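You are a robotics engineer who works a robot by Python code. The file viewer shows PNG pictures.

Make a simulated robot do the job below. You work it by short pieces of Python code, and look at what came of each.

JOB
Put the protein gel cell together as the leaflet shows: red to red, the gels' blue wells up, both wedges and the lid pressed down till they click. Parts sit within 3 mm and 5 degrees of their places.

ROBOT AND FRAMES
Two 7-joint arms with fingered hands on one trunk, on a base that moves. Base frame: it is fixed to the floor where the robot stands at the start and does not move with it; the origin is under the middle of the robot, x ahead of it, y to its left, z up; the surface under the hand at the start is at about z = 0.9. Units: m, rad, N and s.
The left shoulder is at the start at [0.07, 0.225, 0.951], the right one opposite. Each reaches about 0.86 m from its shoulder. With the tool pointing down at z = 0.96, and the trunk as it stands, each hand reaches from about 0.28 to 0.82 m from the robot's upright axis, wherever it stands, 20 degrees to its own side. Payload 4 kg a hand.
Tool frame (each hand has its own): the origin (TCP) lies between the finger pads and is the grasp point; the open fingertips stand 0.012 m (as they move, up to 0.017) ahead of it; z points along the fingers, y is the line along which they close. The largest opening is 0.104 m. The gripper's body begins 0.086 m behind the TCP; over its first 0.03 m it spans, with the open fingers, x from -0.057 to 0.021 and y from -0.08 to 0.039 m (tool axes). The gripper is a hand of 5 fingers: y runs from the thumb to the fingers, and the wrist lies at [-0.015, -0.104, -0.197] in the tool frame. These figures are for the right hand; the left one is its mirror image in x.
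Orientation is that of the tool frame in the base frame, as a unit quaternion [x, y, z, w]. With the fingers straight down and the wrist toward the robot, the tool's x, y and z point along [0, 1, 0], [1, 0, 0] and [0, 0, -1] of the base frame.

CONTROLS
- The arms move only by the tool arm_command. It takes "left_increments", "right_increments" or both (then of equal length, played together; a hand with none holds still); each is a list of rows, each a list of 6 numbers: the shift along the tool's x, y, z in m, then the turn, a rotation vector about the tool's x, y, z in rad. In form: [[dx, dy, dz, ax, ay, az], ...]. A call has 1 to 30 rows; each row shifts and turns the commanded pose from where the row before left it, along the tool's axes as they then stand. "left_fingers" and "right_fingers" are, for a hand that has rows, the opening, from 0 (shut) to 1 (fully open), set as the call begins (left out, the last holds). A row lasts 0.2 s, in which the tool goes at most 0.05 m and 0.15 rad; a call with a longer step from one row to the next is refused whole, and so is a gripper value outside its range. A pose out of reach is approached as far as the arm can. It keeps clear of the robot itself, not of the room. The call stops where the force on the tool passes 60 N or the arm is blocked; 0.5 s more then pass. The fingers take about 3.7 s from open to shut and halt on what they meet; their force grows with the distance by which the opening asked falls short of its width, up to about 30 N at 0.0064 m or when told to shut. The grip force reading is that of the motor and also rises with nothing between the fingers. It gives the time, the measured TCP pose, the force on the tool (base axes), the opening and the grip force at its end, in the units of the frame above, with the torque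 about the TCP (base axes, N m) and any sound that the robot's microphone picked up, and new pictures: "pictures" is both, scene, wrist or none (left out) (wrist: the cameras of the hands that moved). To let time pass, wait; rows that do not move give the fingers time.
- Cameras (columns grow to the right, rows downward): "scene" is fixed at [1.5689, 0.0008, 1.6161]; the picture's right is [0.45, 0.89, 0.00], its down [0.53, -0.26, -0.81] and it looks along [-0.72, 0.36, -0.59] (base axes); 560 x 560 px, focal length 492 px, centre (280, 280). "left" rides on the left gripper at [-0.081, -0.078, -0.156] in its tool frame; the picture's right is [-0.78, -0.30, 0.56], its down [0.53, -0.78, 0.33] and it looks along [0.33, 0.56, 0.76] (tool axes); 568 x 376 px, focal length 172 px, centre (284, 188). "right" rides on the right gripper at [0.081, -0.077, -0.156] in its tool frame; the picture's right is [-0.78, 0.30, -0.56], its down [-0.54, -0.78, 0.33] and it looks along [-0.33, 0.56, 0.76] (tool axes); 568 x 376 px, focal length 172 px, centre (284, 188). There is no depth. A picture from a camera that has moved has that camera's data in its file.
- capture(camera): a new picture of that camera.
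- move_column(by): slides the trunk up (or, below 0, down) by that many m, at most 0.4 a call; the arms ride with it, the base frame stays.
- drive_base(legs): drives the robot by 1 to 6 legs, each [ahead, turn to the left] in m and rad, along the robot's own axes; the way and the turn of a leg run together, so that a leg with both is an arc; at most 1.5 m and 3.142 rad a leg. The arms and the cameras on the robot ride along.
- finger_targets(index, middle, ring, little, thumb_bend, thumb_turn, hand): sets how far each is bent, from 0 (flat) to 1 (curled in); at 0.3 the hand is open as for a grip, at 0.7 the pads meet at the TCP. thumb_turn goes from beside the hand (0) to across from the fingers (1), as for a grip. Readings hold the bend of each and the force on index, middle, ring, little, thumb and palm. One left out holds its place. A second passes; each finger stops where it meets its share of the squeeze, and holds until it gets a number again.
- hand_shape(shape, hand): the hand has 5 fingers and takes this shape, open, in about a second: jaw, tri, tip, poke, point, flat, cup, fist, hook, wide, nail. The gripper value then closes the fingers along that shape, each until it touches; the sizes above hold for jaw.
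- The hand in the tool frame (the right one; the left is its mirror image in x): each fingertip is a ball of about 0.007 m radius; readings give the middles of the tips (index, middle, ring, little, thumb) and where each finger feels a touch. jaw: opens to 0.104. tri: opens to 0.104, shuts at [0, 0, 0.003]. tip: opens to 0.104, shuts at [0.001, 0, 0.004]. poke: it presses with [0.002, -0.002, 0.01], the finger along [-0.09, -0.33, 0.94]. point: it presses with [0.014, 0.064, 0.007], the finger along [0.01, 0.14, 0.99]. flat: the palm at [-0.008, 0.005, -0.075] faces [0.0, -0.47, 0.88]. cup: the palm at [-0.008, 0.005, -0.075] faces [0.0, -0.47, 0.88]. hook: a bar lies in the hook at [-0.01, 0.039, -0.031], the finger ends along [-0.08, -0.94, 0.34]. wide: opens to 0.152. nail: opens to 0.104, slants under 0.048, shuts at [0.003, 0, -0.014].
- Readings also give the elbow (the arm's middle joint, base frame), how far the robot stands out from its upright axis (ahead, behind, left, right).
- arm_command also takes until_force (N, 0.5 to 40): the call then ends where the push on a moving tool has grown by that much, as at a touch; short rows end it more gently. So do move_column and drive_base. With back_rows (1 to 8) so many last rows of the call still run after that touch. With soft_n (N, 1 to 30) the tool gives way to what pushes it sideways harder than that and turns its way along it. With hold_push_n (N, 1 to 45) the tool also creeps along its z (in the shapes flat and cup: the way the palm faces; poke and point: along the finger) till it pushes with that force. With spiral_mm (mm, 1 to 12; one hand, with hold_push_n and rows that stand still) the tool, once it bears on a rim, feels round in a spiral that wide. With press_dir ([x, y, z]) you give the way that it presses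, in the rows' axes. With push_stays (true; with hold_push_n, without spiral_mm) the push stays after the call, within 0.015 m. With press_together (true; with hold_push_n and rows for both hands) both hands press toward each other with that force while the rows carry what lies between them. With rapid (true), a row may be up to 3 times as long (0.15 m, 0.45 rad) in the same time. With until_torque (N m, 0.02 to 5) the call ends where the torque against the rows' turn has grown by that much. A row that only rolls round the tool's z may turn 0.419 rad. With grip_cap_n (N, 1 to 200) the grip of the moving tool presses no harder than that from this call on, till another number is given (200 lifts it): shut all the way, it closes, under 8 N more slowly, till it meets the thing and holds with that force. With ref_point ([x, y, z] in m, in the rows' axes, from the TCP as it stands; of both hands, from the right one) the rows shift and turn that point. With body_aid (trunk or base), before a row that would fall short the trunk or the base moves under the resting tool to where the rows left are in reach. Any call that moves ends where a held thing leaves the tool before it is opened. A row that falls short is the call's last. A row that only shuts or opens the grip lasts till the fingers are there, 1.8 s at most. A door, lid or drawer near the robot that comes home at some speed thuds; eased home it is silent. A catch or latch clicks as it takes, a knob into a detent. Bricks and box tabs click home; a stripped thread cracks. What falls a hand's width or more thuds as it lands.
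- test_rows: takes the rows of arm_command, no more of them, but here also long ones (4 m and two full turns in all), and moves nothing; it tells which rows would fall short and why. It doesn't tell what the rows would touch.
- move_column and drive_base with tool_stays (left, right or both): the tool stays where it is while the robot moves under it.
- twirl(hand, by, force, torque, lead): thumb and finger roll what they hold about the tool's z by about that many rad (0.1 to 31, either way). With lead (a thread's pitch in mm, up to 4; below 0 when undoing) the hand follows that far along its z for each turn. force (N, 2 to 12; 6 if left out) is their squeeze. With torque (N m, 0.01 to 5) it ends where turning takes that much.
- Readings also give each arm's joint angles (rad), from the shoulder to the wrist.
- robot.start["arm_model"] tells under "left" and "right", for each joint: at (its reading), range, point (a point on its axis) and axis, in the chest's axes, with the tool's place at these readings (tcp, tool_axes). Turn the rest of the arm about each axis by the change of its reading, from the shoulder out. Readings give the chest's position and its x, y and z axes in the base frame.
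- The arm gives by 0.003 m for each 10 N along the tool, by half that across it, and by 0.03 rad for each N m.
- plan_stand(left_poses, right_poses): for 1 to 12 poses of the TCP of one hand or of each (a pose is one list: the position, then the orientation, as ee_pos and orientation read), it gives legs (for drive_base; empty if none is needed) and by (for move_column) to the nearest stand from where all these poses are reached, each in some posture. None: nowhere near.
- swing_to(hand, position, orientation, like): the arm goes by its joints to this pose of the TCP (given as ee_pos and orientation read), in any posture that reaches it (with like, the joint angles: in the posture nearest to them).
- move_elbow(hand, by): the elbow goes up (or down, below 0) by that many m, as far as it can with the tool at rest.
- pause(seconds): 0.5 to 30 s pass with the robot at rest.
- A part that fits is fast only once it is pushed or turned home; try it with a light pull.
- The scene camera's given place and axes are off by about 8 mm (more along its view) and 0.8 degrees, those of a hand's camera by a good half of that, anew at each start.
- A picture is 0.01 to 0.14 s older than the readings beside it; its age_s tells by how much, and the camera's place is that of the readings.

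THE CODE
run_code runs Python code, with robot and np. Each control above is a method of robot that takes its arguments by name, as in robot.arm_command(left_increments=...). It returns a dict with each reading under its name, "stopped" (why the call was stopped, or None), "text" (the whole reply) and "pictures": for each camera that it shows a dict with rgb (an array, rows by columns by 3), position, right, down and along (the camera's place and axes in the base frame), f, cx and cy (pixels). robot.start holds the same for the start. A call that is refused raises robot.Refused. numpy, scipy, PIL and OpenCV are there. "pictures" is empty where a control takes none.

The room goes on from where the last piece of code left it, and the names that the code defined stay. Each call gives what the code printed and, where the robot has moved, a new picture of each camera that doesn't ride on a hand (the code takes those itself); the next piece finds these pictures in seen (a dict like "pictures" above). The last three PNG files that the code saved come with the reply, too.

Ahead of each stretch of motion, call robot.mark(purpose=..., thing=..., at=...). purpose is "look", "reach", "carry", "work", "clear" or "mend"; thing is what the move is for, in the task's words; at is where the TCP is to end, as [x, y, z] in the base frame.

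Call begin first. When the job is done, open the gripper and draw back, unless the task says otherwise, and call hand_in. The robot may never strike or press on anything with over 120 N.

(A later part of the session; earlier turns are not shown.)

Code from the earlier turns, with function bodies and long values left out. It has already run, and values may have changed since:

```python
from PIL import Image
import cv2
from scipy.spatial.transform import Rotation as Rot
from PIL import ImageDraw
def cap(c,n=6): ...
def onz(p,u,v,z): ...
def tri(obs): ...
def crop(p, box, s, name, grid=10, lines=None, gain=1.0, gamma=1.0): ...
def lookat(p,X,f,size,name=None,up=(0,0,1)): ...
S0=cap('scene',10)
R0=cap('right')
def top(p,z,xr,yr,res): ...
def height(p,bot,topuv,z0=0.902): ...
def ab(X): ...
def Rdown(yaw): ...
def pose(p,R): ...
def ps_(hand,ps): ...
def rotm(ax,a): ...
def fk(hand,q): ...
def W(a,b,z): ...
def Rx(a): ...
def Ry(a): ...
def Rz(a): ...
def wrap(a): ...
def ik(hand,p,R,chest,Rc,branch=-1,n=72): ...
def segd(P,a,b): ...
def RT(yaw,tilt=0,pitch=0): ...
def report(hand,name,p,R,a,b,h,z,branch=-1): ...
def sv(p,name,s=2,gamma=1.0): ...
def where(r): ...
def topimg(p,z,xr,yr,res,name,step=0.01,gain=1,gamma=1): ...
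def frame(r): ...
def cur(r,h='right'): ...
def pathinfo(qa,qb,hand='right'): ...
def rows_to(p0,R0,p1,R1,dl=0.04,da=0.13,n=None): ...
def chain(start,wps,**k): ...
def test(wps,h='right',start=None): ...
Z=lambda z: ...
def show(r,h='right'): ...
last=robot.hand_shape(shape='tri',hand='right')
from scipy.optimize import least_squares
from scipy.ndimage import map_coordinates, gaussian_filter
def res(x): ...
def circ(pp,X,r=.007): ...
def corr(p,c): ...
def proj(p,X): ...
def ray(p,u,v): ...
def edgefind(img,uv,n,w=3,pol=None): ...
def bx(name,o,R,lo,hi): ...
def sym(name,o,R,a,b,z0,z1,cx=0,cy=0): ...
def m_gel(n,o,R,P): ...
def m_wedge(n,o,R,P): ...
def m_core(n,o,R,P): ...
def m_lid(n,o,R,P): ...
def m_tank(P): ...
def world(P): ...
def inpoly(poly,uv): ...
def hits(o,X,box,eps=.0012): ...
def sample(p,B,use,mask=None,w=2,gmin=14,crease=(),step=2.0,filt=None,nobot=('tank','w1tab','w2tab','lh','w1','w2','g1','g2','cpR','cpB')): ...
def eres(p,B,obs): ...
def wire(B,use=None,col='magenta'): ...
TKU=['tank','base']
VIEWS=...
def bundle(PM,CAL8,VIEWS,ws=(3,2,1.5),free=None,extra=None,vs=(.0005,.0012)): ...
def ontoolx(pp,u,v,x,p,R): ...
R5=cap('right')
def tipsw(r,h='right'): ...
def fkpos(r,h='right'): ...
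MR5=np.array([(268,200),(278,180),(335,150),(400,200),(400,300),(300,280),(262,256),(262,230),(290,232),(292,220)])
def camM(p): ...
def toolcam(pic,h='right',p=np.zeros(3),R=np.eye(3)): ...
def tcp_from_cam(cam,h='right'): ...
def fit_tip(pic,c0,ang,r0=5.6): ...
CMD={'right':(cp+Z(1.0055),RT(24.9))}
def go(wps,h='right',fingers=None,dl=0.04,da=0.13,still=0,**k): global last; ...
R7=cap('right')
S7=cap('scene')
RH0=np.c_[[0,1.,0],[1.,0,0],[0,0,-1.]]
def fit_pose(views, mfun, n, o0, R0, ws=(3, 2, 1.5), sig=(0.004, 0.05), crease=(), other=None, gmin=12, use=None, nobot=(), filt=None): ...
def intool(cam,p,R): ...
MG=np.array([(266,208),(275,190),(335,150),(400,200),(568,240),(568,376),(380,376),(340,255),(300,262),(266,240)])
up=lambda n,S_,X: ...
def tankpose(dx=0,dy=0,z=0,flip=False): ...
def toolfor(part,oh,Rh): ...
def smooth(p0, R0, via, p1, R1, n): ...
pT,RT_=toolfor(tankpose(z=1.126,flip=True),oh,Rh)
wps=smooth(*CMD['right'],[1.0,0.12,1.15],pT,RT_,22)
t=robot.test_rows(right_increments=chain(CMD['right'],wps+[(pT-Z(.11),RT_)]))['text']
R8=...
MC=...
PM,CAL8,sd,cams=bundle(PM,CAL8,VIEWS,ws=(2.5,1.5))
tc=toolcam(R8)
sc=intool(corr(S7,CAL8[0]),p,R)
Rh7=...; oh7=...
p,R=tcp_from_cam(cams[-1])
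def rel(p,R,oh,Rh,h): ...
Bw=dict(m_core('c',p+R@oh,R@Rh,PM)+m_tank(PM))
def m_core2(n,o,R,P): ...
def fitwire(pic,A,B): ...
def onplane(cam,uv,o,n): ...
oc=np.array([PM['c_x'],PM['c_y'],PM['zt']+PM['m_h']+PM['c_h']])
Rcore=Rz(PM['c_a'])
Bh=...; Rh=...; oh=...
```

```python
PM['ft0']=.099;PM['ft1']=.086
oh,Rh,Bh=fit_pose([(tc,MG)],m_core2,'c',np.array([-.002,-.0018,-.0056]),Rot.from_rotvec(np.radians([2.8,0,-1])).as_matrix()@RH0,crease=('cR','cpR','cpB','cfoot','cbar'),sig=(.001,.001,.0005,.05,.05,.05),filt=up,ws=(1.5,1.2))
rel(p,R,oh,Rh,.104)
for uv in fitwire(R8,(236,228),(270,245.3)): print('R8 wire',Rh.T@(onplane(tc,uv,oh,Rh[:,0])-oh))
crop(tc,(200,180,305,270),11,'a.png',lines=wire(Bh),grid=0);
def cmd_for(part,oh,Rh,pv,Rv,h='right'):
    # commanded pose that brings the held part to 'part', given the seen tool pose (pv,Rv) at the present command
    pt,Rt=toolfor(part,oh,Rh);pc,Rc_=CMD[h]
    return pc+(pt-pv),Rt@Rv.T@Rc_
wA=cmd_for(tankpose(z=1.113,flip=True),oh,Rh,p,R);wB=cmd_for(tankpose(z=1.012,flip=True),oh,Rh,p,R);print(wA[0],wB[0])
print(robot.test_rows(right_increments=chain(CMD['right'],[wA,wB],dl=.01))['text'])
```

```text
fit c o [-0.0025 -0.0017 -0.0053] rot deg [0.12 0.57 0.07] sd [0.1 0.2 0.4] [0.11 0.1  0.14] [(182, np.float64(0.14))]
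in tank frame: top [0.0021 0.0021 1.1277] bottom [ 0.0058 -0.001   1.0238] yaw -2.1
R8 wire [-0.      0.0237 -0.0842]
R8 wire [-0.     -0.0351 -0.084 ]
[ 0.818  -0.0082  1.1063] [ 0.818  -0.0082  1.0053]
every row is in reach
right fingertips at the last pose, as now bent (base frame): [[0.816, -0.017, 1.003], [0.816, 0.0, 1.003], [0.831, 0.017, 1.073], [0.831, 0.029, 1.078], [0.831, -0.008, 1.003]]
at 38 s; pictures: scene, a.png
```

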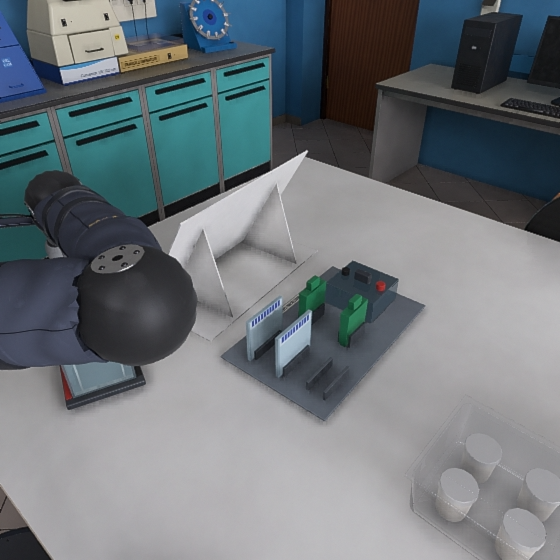

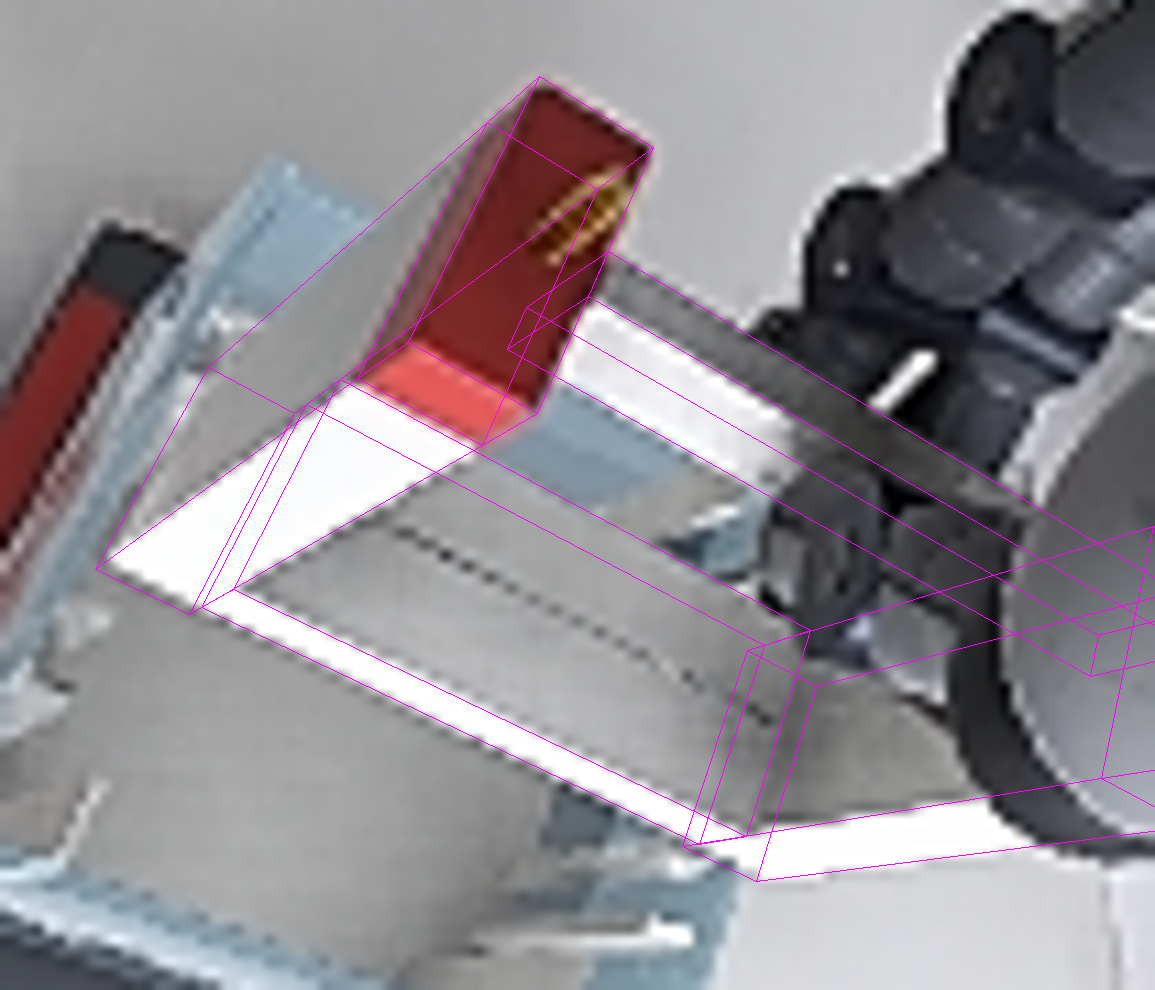

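```python
def fit_cam(pic,use,mask,h='right',sig=(.001,.002),ws=(2,1.5),extraB=None,crease=()):
    c0=corr(pic,CAL8[1 if h=='right' else 2]);B={k:v for k,v in world(PM).items() if k in use};B.update(extraB or {});x=np.zeros(6)
    for w in ws:
        ob=sample(corr(c0,x),B,use,mask,w=w,crease=crease)
        def f(x):
            r=[x/np.repeat(sig,3)]
            for e in eres(corr(c0,x),B,ob):
                e=e/.25;r.append(np.sign(e)*np.sqrt(2*np.log1p(e*e/2))*min(1,np.sqrt(4/len(e))))
            return np.concatenate(r)
        x=least_squares(f,x,x_scale=.002).x
    e=np.concatenate(eres(corr(c0,x),B,ob));print('cam fit',x.round(4),len(e),np.median(abs(e)).round(2))
    return corr(c0,x)
r=go([wA],dl=.005,da=.03)
R9=cap('right')
def look_core(pic):
    global oh,Rh,p,R
    tc=toolcam(pic)
    oh,Rh,Bh=fit_pose([(tc,MG)],m_core2,'c',oh,Rh,crease=('cR','cpR','cpB','cfoot','cbar'),sig=(.001,.001,.0005,.05,.05,.05),filt=up,ws=(2,1.5,1.2))
    p,R=tcp_from_cam(corr(pic,CAL8[1]))
    cam=fit_cam(pic,['table','mat','g1','g2']+TKU,MG,extraB=dict(m_core2('c',p+R@oh,R@Rh,PM)))
    p,R=tcp_from_cam(cam);print(p);rel(p,R,oh,Rh,.104)
    crop(cam,(165,170,315,300),7,'a.png',lines=wire(dict(m_core2('c',p+R@oh,R@Rh,PM)+m_tank(PM))),grid=0);crop(pic,(165,170,315,300),7,'b.png',grid=0)
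look_core(R9)
```

```text
t 39.6 p [ 0.8209 -0.007   1.1091] yaw 178.47 z [-0.0564  0.0092 -0.9984] F [0.0, -0.1, -1.6] M [-0.01, -0.04, -0.03] w 0.0 gf 19.9 ff [9.4, 9.1, 0.1, 0.1, 18.6, 0.0] 
  q [1.854, 1.047, -1.887, 2.421, -1.731, 0.742, -2.838] elb [1.2431, 0.0376, 1.3481] stop None
  * right_touch [[0.0105, 0.0016, 0.004], [-0.0079, 0.0007, 0.0035], None, None, [0.0009, -0.0043, 0.0029]]
  * right joints allow a turn about the tool's z of [0.175, 0.0]
fit c o [-0.0025 -0.0016 -0.005 ] rot deg [0.19 0.16 0.06] sd [0.1 0.2 0.4] [0.11 0.11 0.14] [(182, np.float64(0.14))]
cam fit [ 0.0002  0.     -0.      0.001   0.0018  0.0016] 218 0.17
[ 0.8198 -0.0068  1.1091]
in tank frame: top [0.0007 0.0008 1.114 ] bottom [ 0.0006 -0.      1.01  ] yaw 0.09
at 40 s; pictures: scene, a.png, b.png
```

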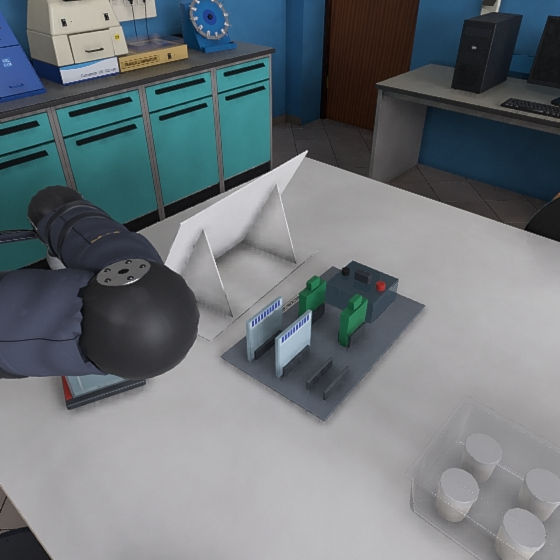

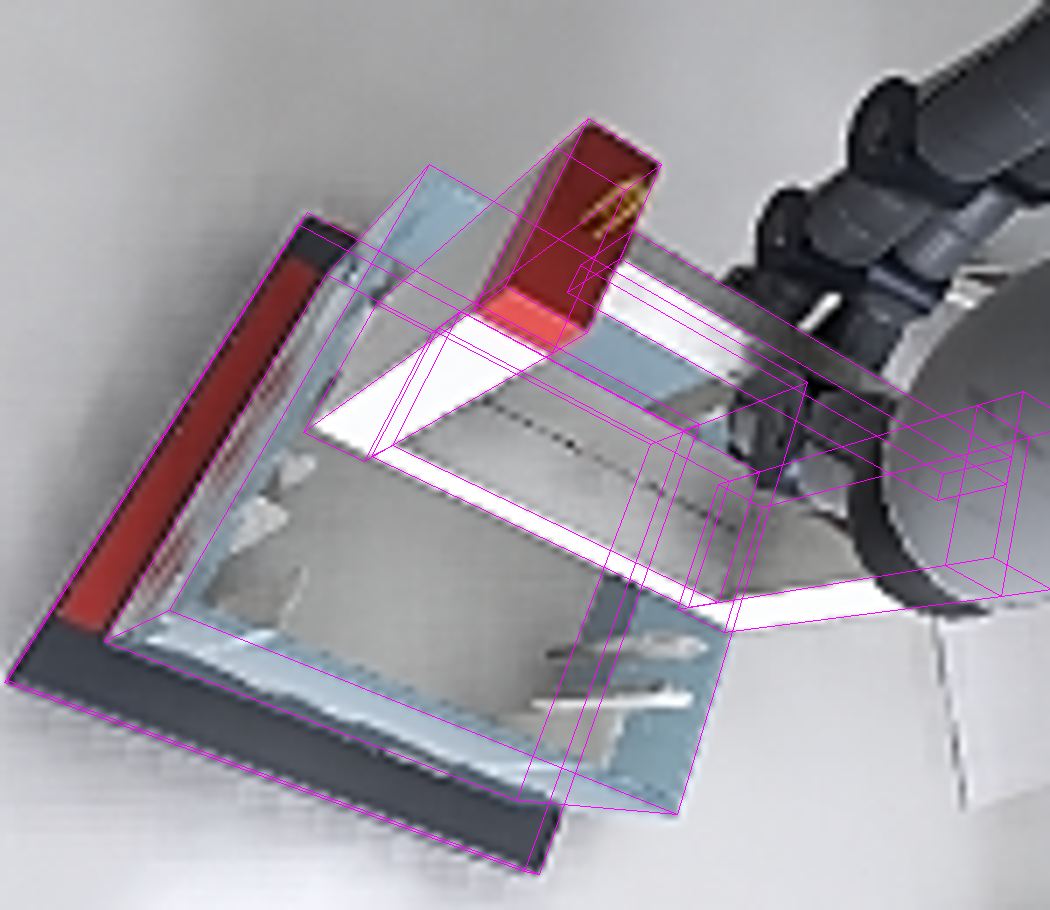

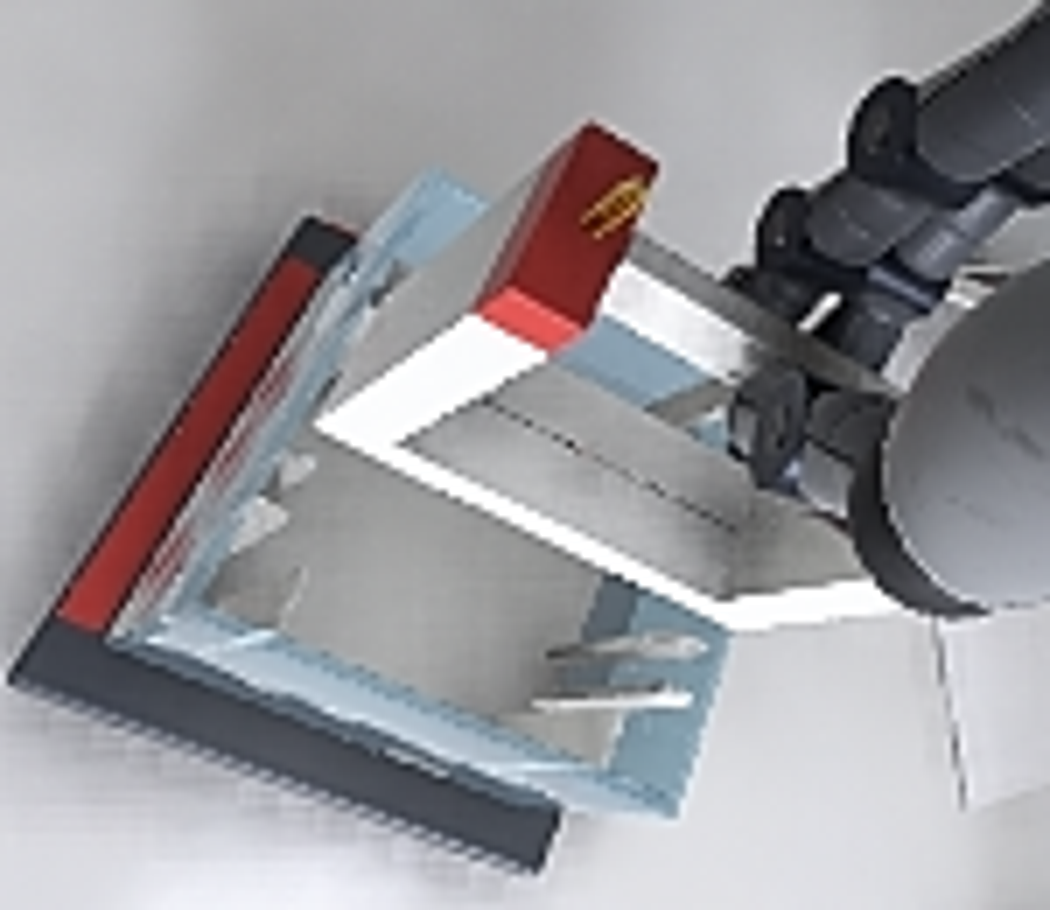

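```python
wA=cmd_for(tankpose(z=1.108,flip=True),oh,Rh,p,R);wB=cmd_for(tankpose(z=1.03,flip=True),oh,Rh,p,R);wC=cmd_for(tankpose(z=1.010,flip=True),oh,Rh,p,R)
r=go([wA,(*wB,dict(dl=.005)),(*wC,dict(dl=.002))],dl=.004,until_force=4)
rd10=last;R10=cap('right');look_core(R10)
```

```text
t 44.1 p [ 0.821  -0.0084  1.0223] yaw 177.92 z [-0.059   0.018  -0.9981] F [0.9, 1.1, -0.7] M [0.0, -0.03, 0.0] w 0.0 gf 20.0 ff [9.1, 9.4, 0.0, 0.0, 18.5, 0.1] 
  q [1.62, 1.016, -1.981, 2.384, -2.131, 0.641, -2.702] elb [1.2314, 0.0461, 1.302] stop stopped in row 20 (right hand): the force on the tool changed by as much as was asked; the commanded pose now lies on the row's line, as far along as the tool got
  * right_touch [[0.0094, 0.0004, 0.0034], [-0.0095, 0.0013, 0.004], None, None, [0.0007, -0.0054, 0.0033]]
  * right joints allow a turn about the tool's z of [0.349, -0.175]
  * stopped in row 20 (right hand) the force on the tool changed by as much as was asked; the commanded pose now lies on the row's line, as far along as the tool got
fit c o [-0.0023 -0.0013 -0.0053] rot deg [0.8  0.08 0.4 ] sd [0.1 0.2 0.4] [0.12 0.12 0.16] [(175, np.float64(0.16))]
cam fit [ 0.0005 -0.0001  0.0003  0.0002 -0.0006  0.0045] 189 0.16
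[ 0.8191 -0.0077  1.0236]
in tank frame: top [-0.0003 -0.0005  1.0288] bottom [ 0.0007 -0.0006  0.9248] yaw -0.84
at 44 s; pictures: scene, a.png, b.png
```

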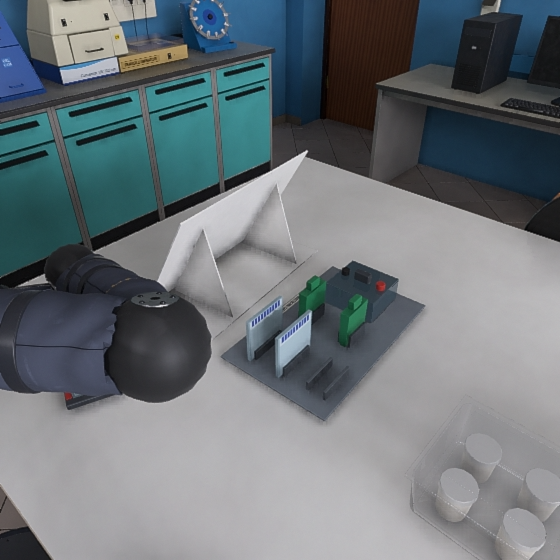

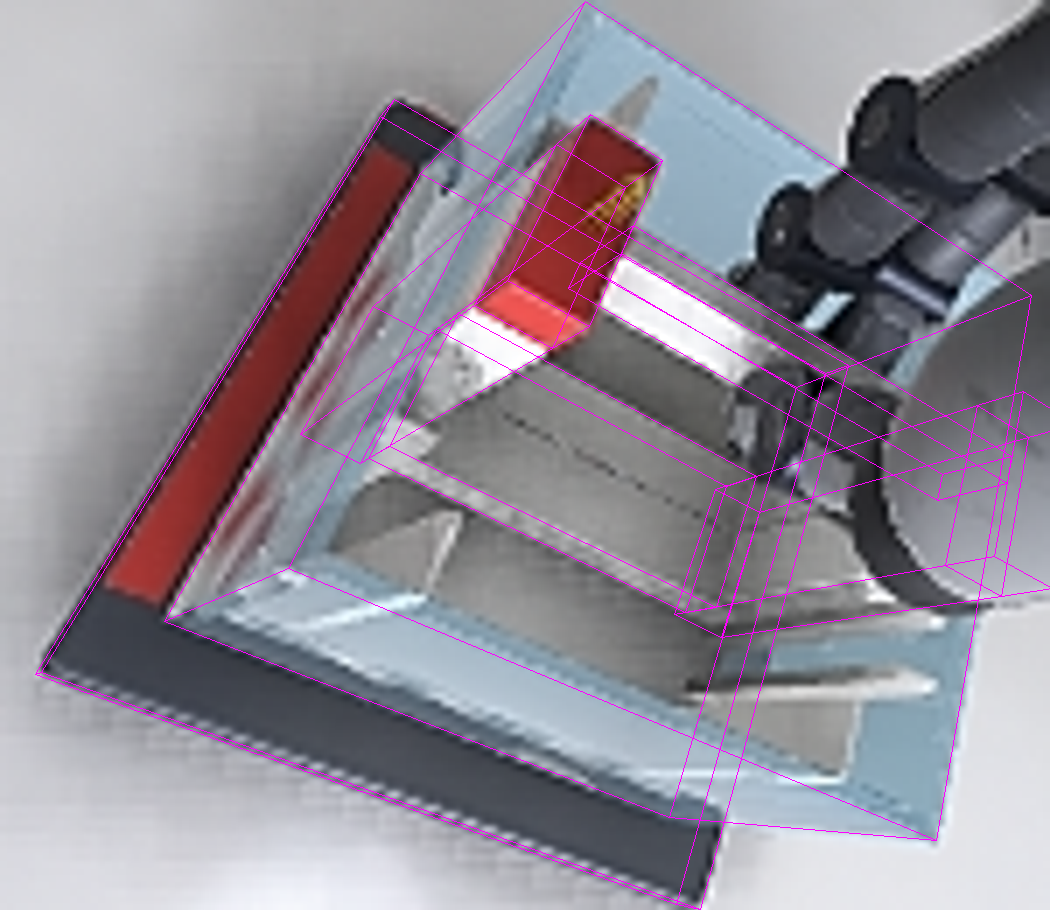

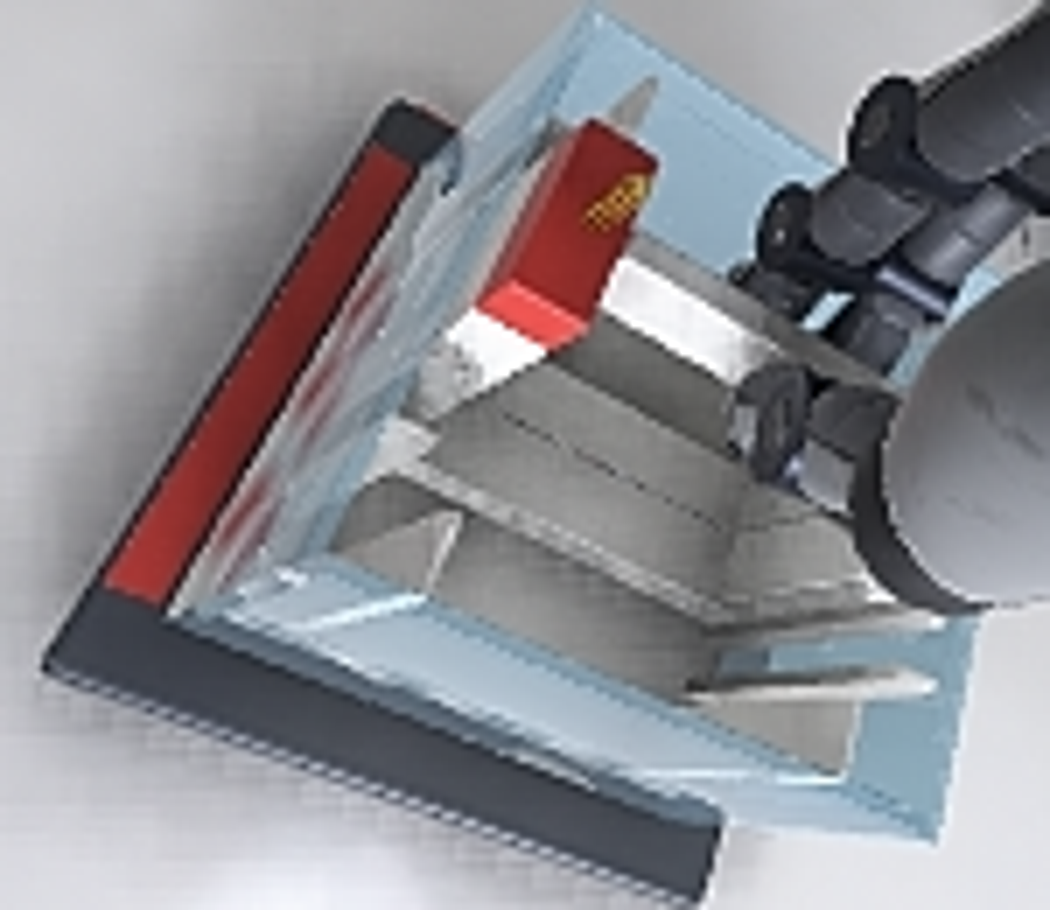

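```python
r=go([(CMD['right'][0]+[0,0.0003,-.014],CMD['right'][1])],dl=.0015,until_force=7)
rd11=last;R11=cap('right');look_core(R11)
```

```text
t 45.5 p [ 0.8198 -0.008   1.0229] yaw 178.0 z [-0.059   0.0208 -0.998 ] F [0.7, -0.2, 1.2] M [0.02, 0.04, -0.01] w 0.0 gf 19.4 ff [9.4, 9.6, 0.0, 0.1, 19.0, 0.1] 
  q [1.616, 1.014, -1.977, 2.382, -2.135, 0.641, -2.7] elb [1.2316, 0.0452, 1.2997] stop stopped in row 4 (right hand): the force on the tool changed by as much as was asked; the commanded pose now lies on the row's line, as far along as the tool got
  * right_touch [[0.0103, 0.0017, 0.004], [-0.0092, 0.001, 0.0045], None, None, [0.0006, -0.0051, 0.0023]]
  * right joints allow a turn about the tool's z of [0.524, -0.175]
  * stopped in row 4 (right hand) the force on the tool changed by as much as was asked; the commanded pose now lies on the row's line, as far along as the tool got
fit c o [-0.0023 -0.0014 -0.0054] rot deg [ 0.07  0.02 -0.35] sd [0.1 0.2 0.4] [0.12 0.13 0.18] [(179, np.float64(0.18))]
cam fit [-0.0004 -0.001  -0.0007  0.0001  0.0021  0.004 ] 189 0.17
[ 0.8184 -0.0078  1.0235]
in tank frame: top [-0.0009 -0.0006  1.0289] bottom [ 0.0002 -0.0007  0.9249] yaw -0.5
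at 45 s; pictures: scene, a.png, b.png
```

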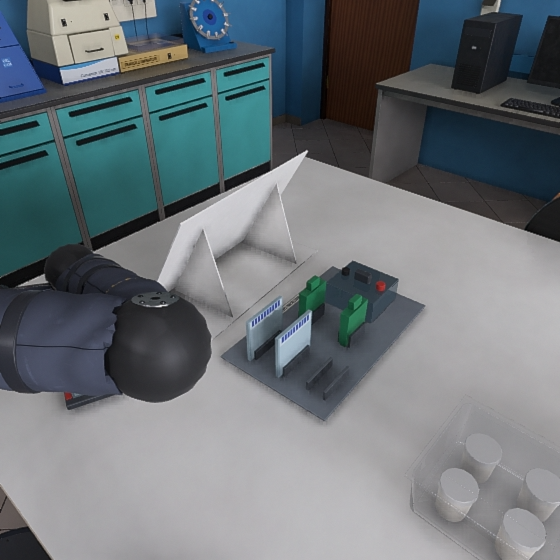

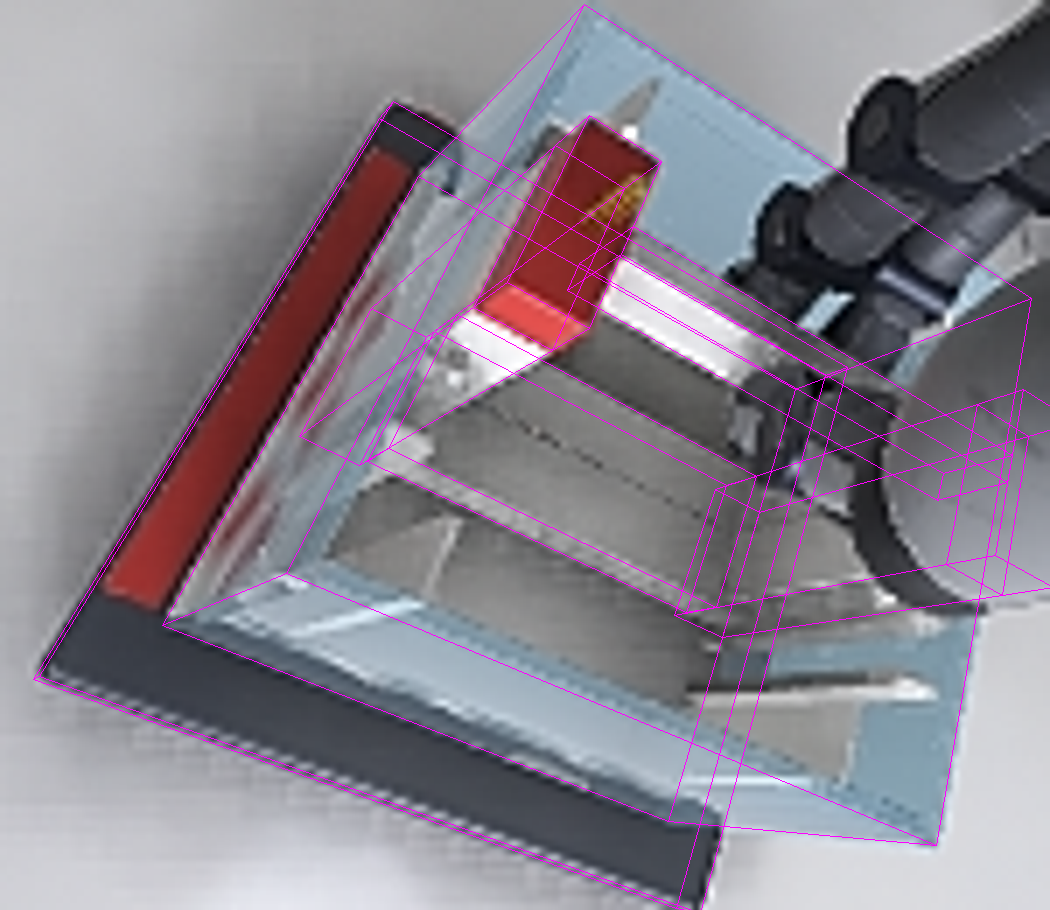

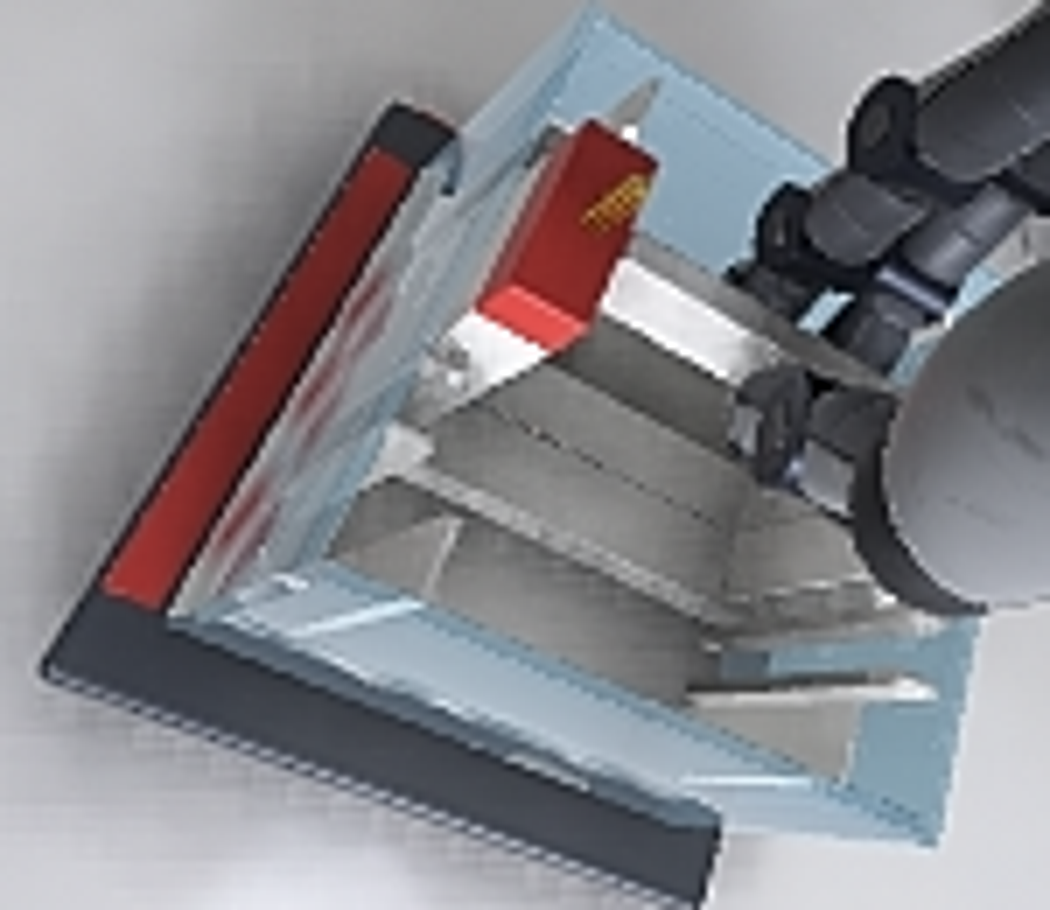

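```python
o,Rk=tankpose()
def tk(X): return Rk.T@(X-o)
print('S0 floor far edge',tk(onplane(corr(S0,CAL8[0]),(95,349.3),o-Rk[:,0]*.0485,Rk[:,0])))
print('S0 floor near edge',tk(onplane(corr(S0,CAL8[0]),(100,386),o+Rk[:,0]*.0485,Rk[:,0])),tk(onplane(corr(S0,CAL8[0]),(100,388.5),o+Rk[:,0]*.0485,Rk[:,0])))
print('R0 floor far edge',tk(onplane(corr(R0,CAL8[1]),(263,156.8),o+Rk[:,0]*.0485,Rk[:,0])))
cam=fit_cam(R11,['table','mat','g1','g2']+TKU,MG)
for uv in [(263,268.5),(265,262),(298.5,268.5),(299,259),(293,266.5)]:
    print(uv,[tk(onplane(cam,uv,o+Rk[:,1]*y,Rk[:,1])) for y in (.045,.052)])
# side view of the far end wall, rectified
def rect(cam,O,ex,ey,xr,yr,res,name,step=.01):
    xs=np.arange(xr[0],xr[1],res);ys=np.arange(yr[1],yr[0],-res);X,Y=np.meshgrid(xs,ys)
    m=(proj(cam,O+X[...,None]*ex+Y[...,None]*ey)-.5).astype('float32')
    im=Image.fromarray(np.clip(cv2.remap(cam['rgb'].astype('float32'),m[...,0],m[...,1],cv2.INTER_CUBIC),0,255).astype('uint8'));d=ImageDraw.Draw(im)
    for x in np.arange(np.ceil(xr[0]/step)*step,xr[1],step):
        d.text(((x-xr[0])/res,2),f'{x:.2f}',fill='red')
        for y in np.arange(np.ceil(yr[0]/step)*step,yr[1],step):
            a,b=(x-xr[0])/res,(yr[1]-y)/res;d.ellipse([a-1,b-1,a+1,b+1],fill='red');d.text((2,b-5),f'{y:.2f}',fill='red')
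    im.save(name)
rect(cam,o+Rk[:,1]*.046,Rk[:,0],Z(1.),(-.02,.06),(.9,1.04),.00014,'a.png')
rect(cams[1],o-Rk[:,1]*.046,Rk[:,0],Z(1.),(-.06,.06),(.9,1.04),.00014,'b.png')
rect(cam,o+Z(.995),Rk[:,0],Rk[:,1],(-.06,.07),(-.07,.07),.00014,'c.png')
```

```text
S0 floor far edge [-0.0485 -0.0006  0.9256]
S0 floor near edge [ 0.0485 -0.0079  0.9218] [ 0.0485 -0.0092  0.9157]
R0 floor far edge [0.0485 0.0009 0.9208]
cam fit [-0.0004 -0.001  -0.0007  0.0001  0.0021  0.004 ] 189 0.17
(263, 268.5) [array([0.0285, 0.045 , 0.9259]), array([0.0256, 0.052 , 0.9124])]
(265, 262) [array([0.0189, 0.045 , 0.9259]), array([0.0155, 0.052 , 0.9124])]
(298.5, 268.5) [array([0.0314, 0.045 , 1.0104]), array([0.0287, 0.052 , 1.0014])]
(299, 259) [array([0.0204, 0.045 , 1.008 ]), array([0.0171, 0.052 , 0.9989])]
(293, 266.5) [array([0.0287, 0.045 , 0.9993]), array([0.0258, 0.052 , 0.9897])]
at 45 s; pictures: a.png, b.png, c.png
```

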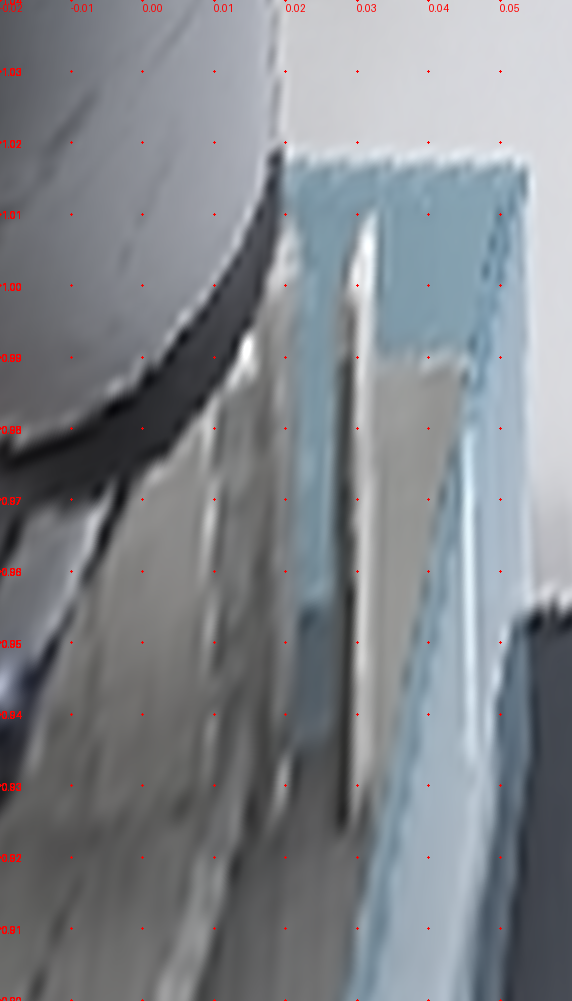

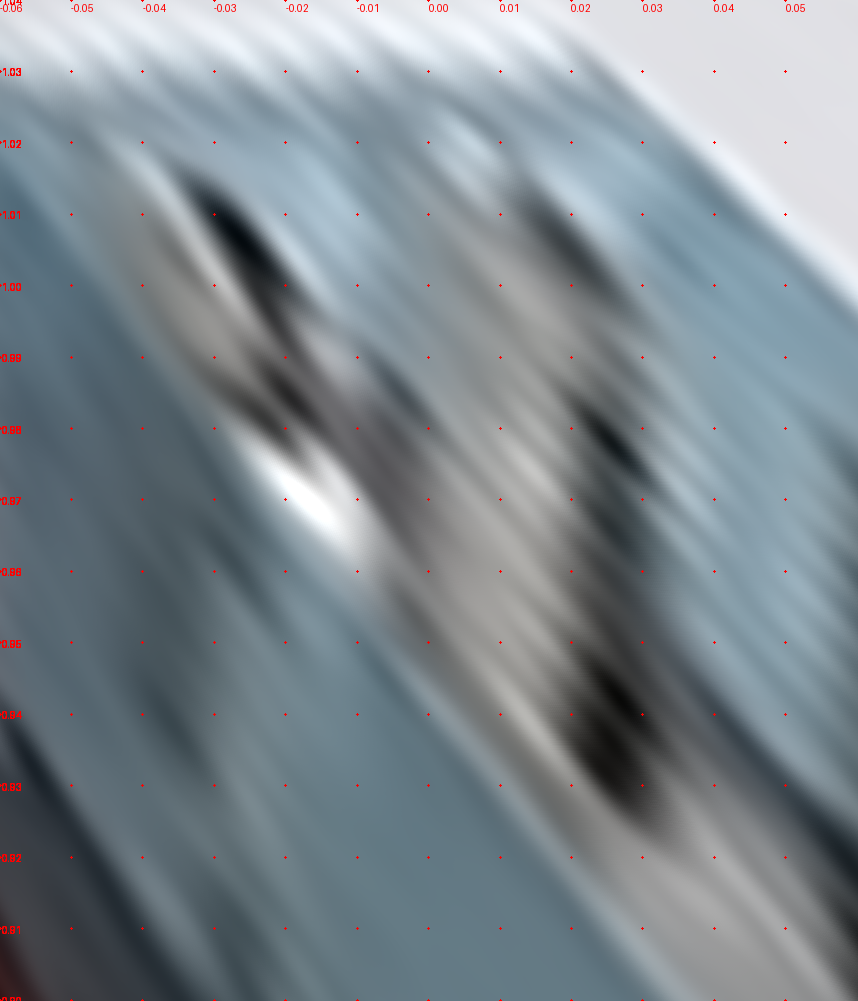

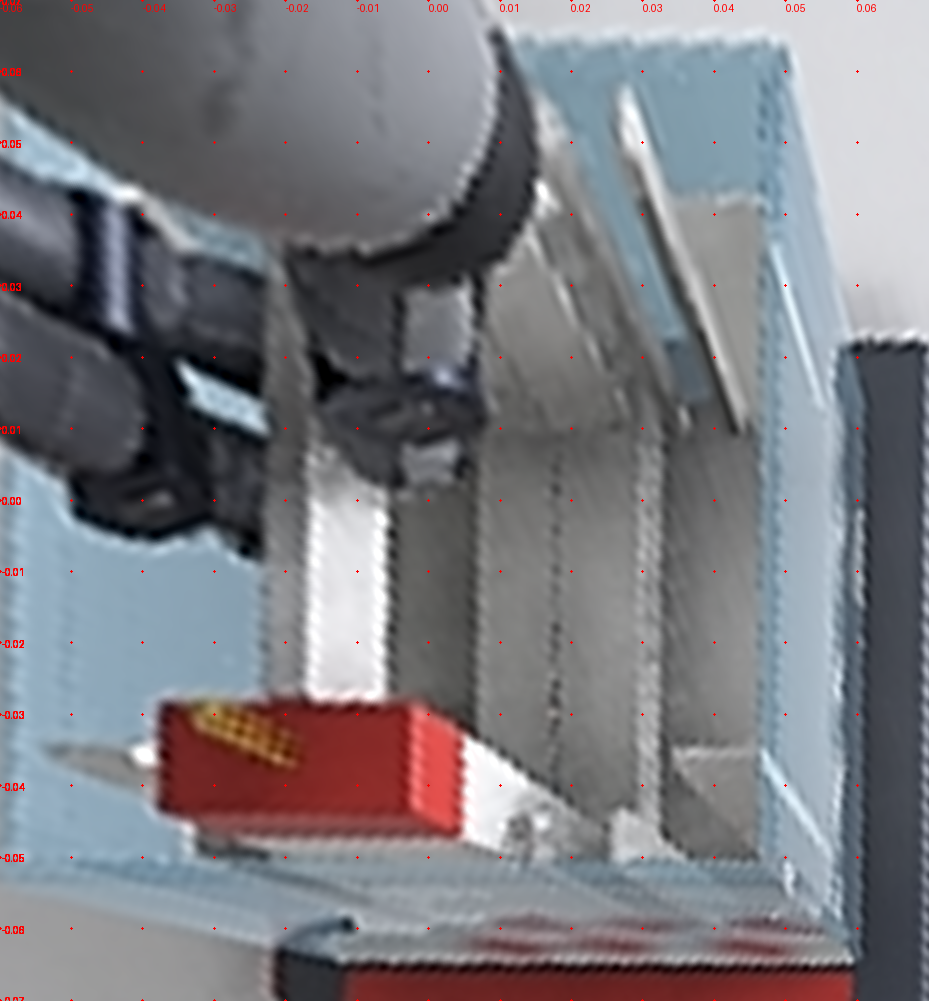

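```python
p0,R0_=CMD['right']
robot.mark(purpose="clear",thing="electrode core",at=(p0+Z(.055)).tolist())
r=go([],fingers=0.25,still=1)
r=go([(p0+Z(.055),R0_)],dl=.02)
R12=cap('right')
g2=np.array([PM['g2_x'],PM['g2_y'],0]);YG=np.degrees(.4315);uy=np.array([np.cos(.4315),np.sin(.4315),0])
robot.mark(purpose="reach",thing="first gel",at=(g2+Z(1.006)).tolist())
r=go(smooth(*CMD['right'],[.96,.1,1.13],g2+uy*.0015+Z(1.04),RT(YG),22))
R13=cap('right');S13=cap('scene')
def look_pick(pic,use,part,mask=MR5,h='right'):
    global p,R
    cam=fit_cam(pic,use,mask,h=h,sig=(.0015,.003),ws=(3,2,1.5));p,R=tcp_from_cam(cam,h)
    print('tcp vis',p,'cmd',CMD[h][0],'part in tool',R.T@(part-p))
    B=world(PM);crop(cam,(130,140,360,376),4,'a.png',lines=wire(B,[u for u in use if u!='mat']),grid=0)
ZM=PM['zt']+PM['m_h']
look_pick(R13,['mat','g1','g2','w1','w1tab','w2','w2tab','l'],g2+Z(ZM+PM['gel_h']))
sc=corr(S13,CAL8[0]);o,Rk=tankpose(z=1.029,flip=True)
crop(sc,(35,285,160,420),7,'b.png',lines=wire(dict(m_core('c',o,Rk,PM)+m_tank(PM))),grid=0);crop(sc,(35,285,160,420),7,'c.png',grid=0);
```

```text
t 47.1 p [ 0.8197 -0.008   1.0228] yaw 178.0 z [-0.0562  0.018  -0.9983] F [-0.1, -0.9, -0.1] M [0.02, 0.02, -0.03] w 0.0256 gf 0.1 ff [0.0, 0.0, 0.0, 0.0, 0.0, 0.1] 
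  q [1.616, 1.014, -1.977, 2.382, -2.135, 0.641, -2.698] elb [1.2316, 0.0452, 1.2997] stop None
  * left_mean force [-0.19, -0.02, 0.11]
  * right_mean force [-0.04, 0.0, 0.1]
  * right joints allow a turn about the tool's z of [0.524, -0.175]
t 48.1 p [ 0.8209 -0.0076  1.0783] yaw 178.08 z [-0.0576  0.0193 -0.9982] F [0.8, -0.2, -0.2] M [0.03, 0.04, 0.02] w 0.0256 gf 0.0 ff [0.1, 0.0, 0.1, 0.0, 0.1, 0.0] 
  q [1.763, 1.04, -1.913, 2.428, -1.901, 0.712, -2.766] elb [1.238, 0.0447, 1.3258] stop None
  * right joints allow a turn about the tool's z of [0.175, 0.0]
t 53.0 p [0.9679 0.3314 1.0389] yaw 24.65 z [-0.0005 -0.0044 -1.    ] F [0.5, 0.3, 0.0] M [-0.02, 0.04, -0.02] w 0.0256 gf 0.0 ff [0.0, 0.0, 0.0, 0.1, 0.0, 0.0] 
  q [1.576, 0.66, -1.785, 1.257, -2.042, 1.73, -1.004] elb [1.1209, 0.0923, 1.2992] stop None
  * right joints allow a turn about the tool's z of [1.047, -1.745]
cam fit [ 0.0006  0.0018 -0.0002  0.008  -0.001  -0.003 ] 295 0.18
tcp vis [0.9655 0.3318 1.0395] cmd [0.9675 0.3314 1.04  ] part in tool [-0.0011  0.0001  0.0299]
at 53 s; pictures: scene, a.png, b.png, c.png
```

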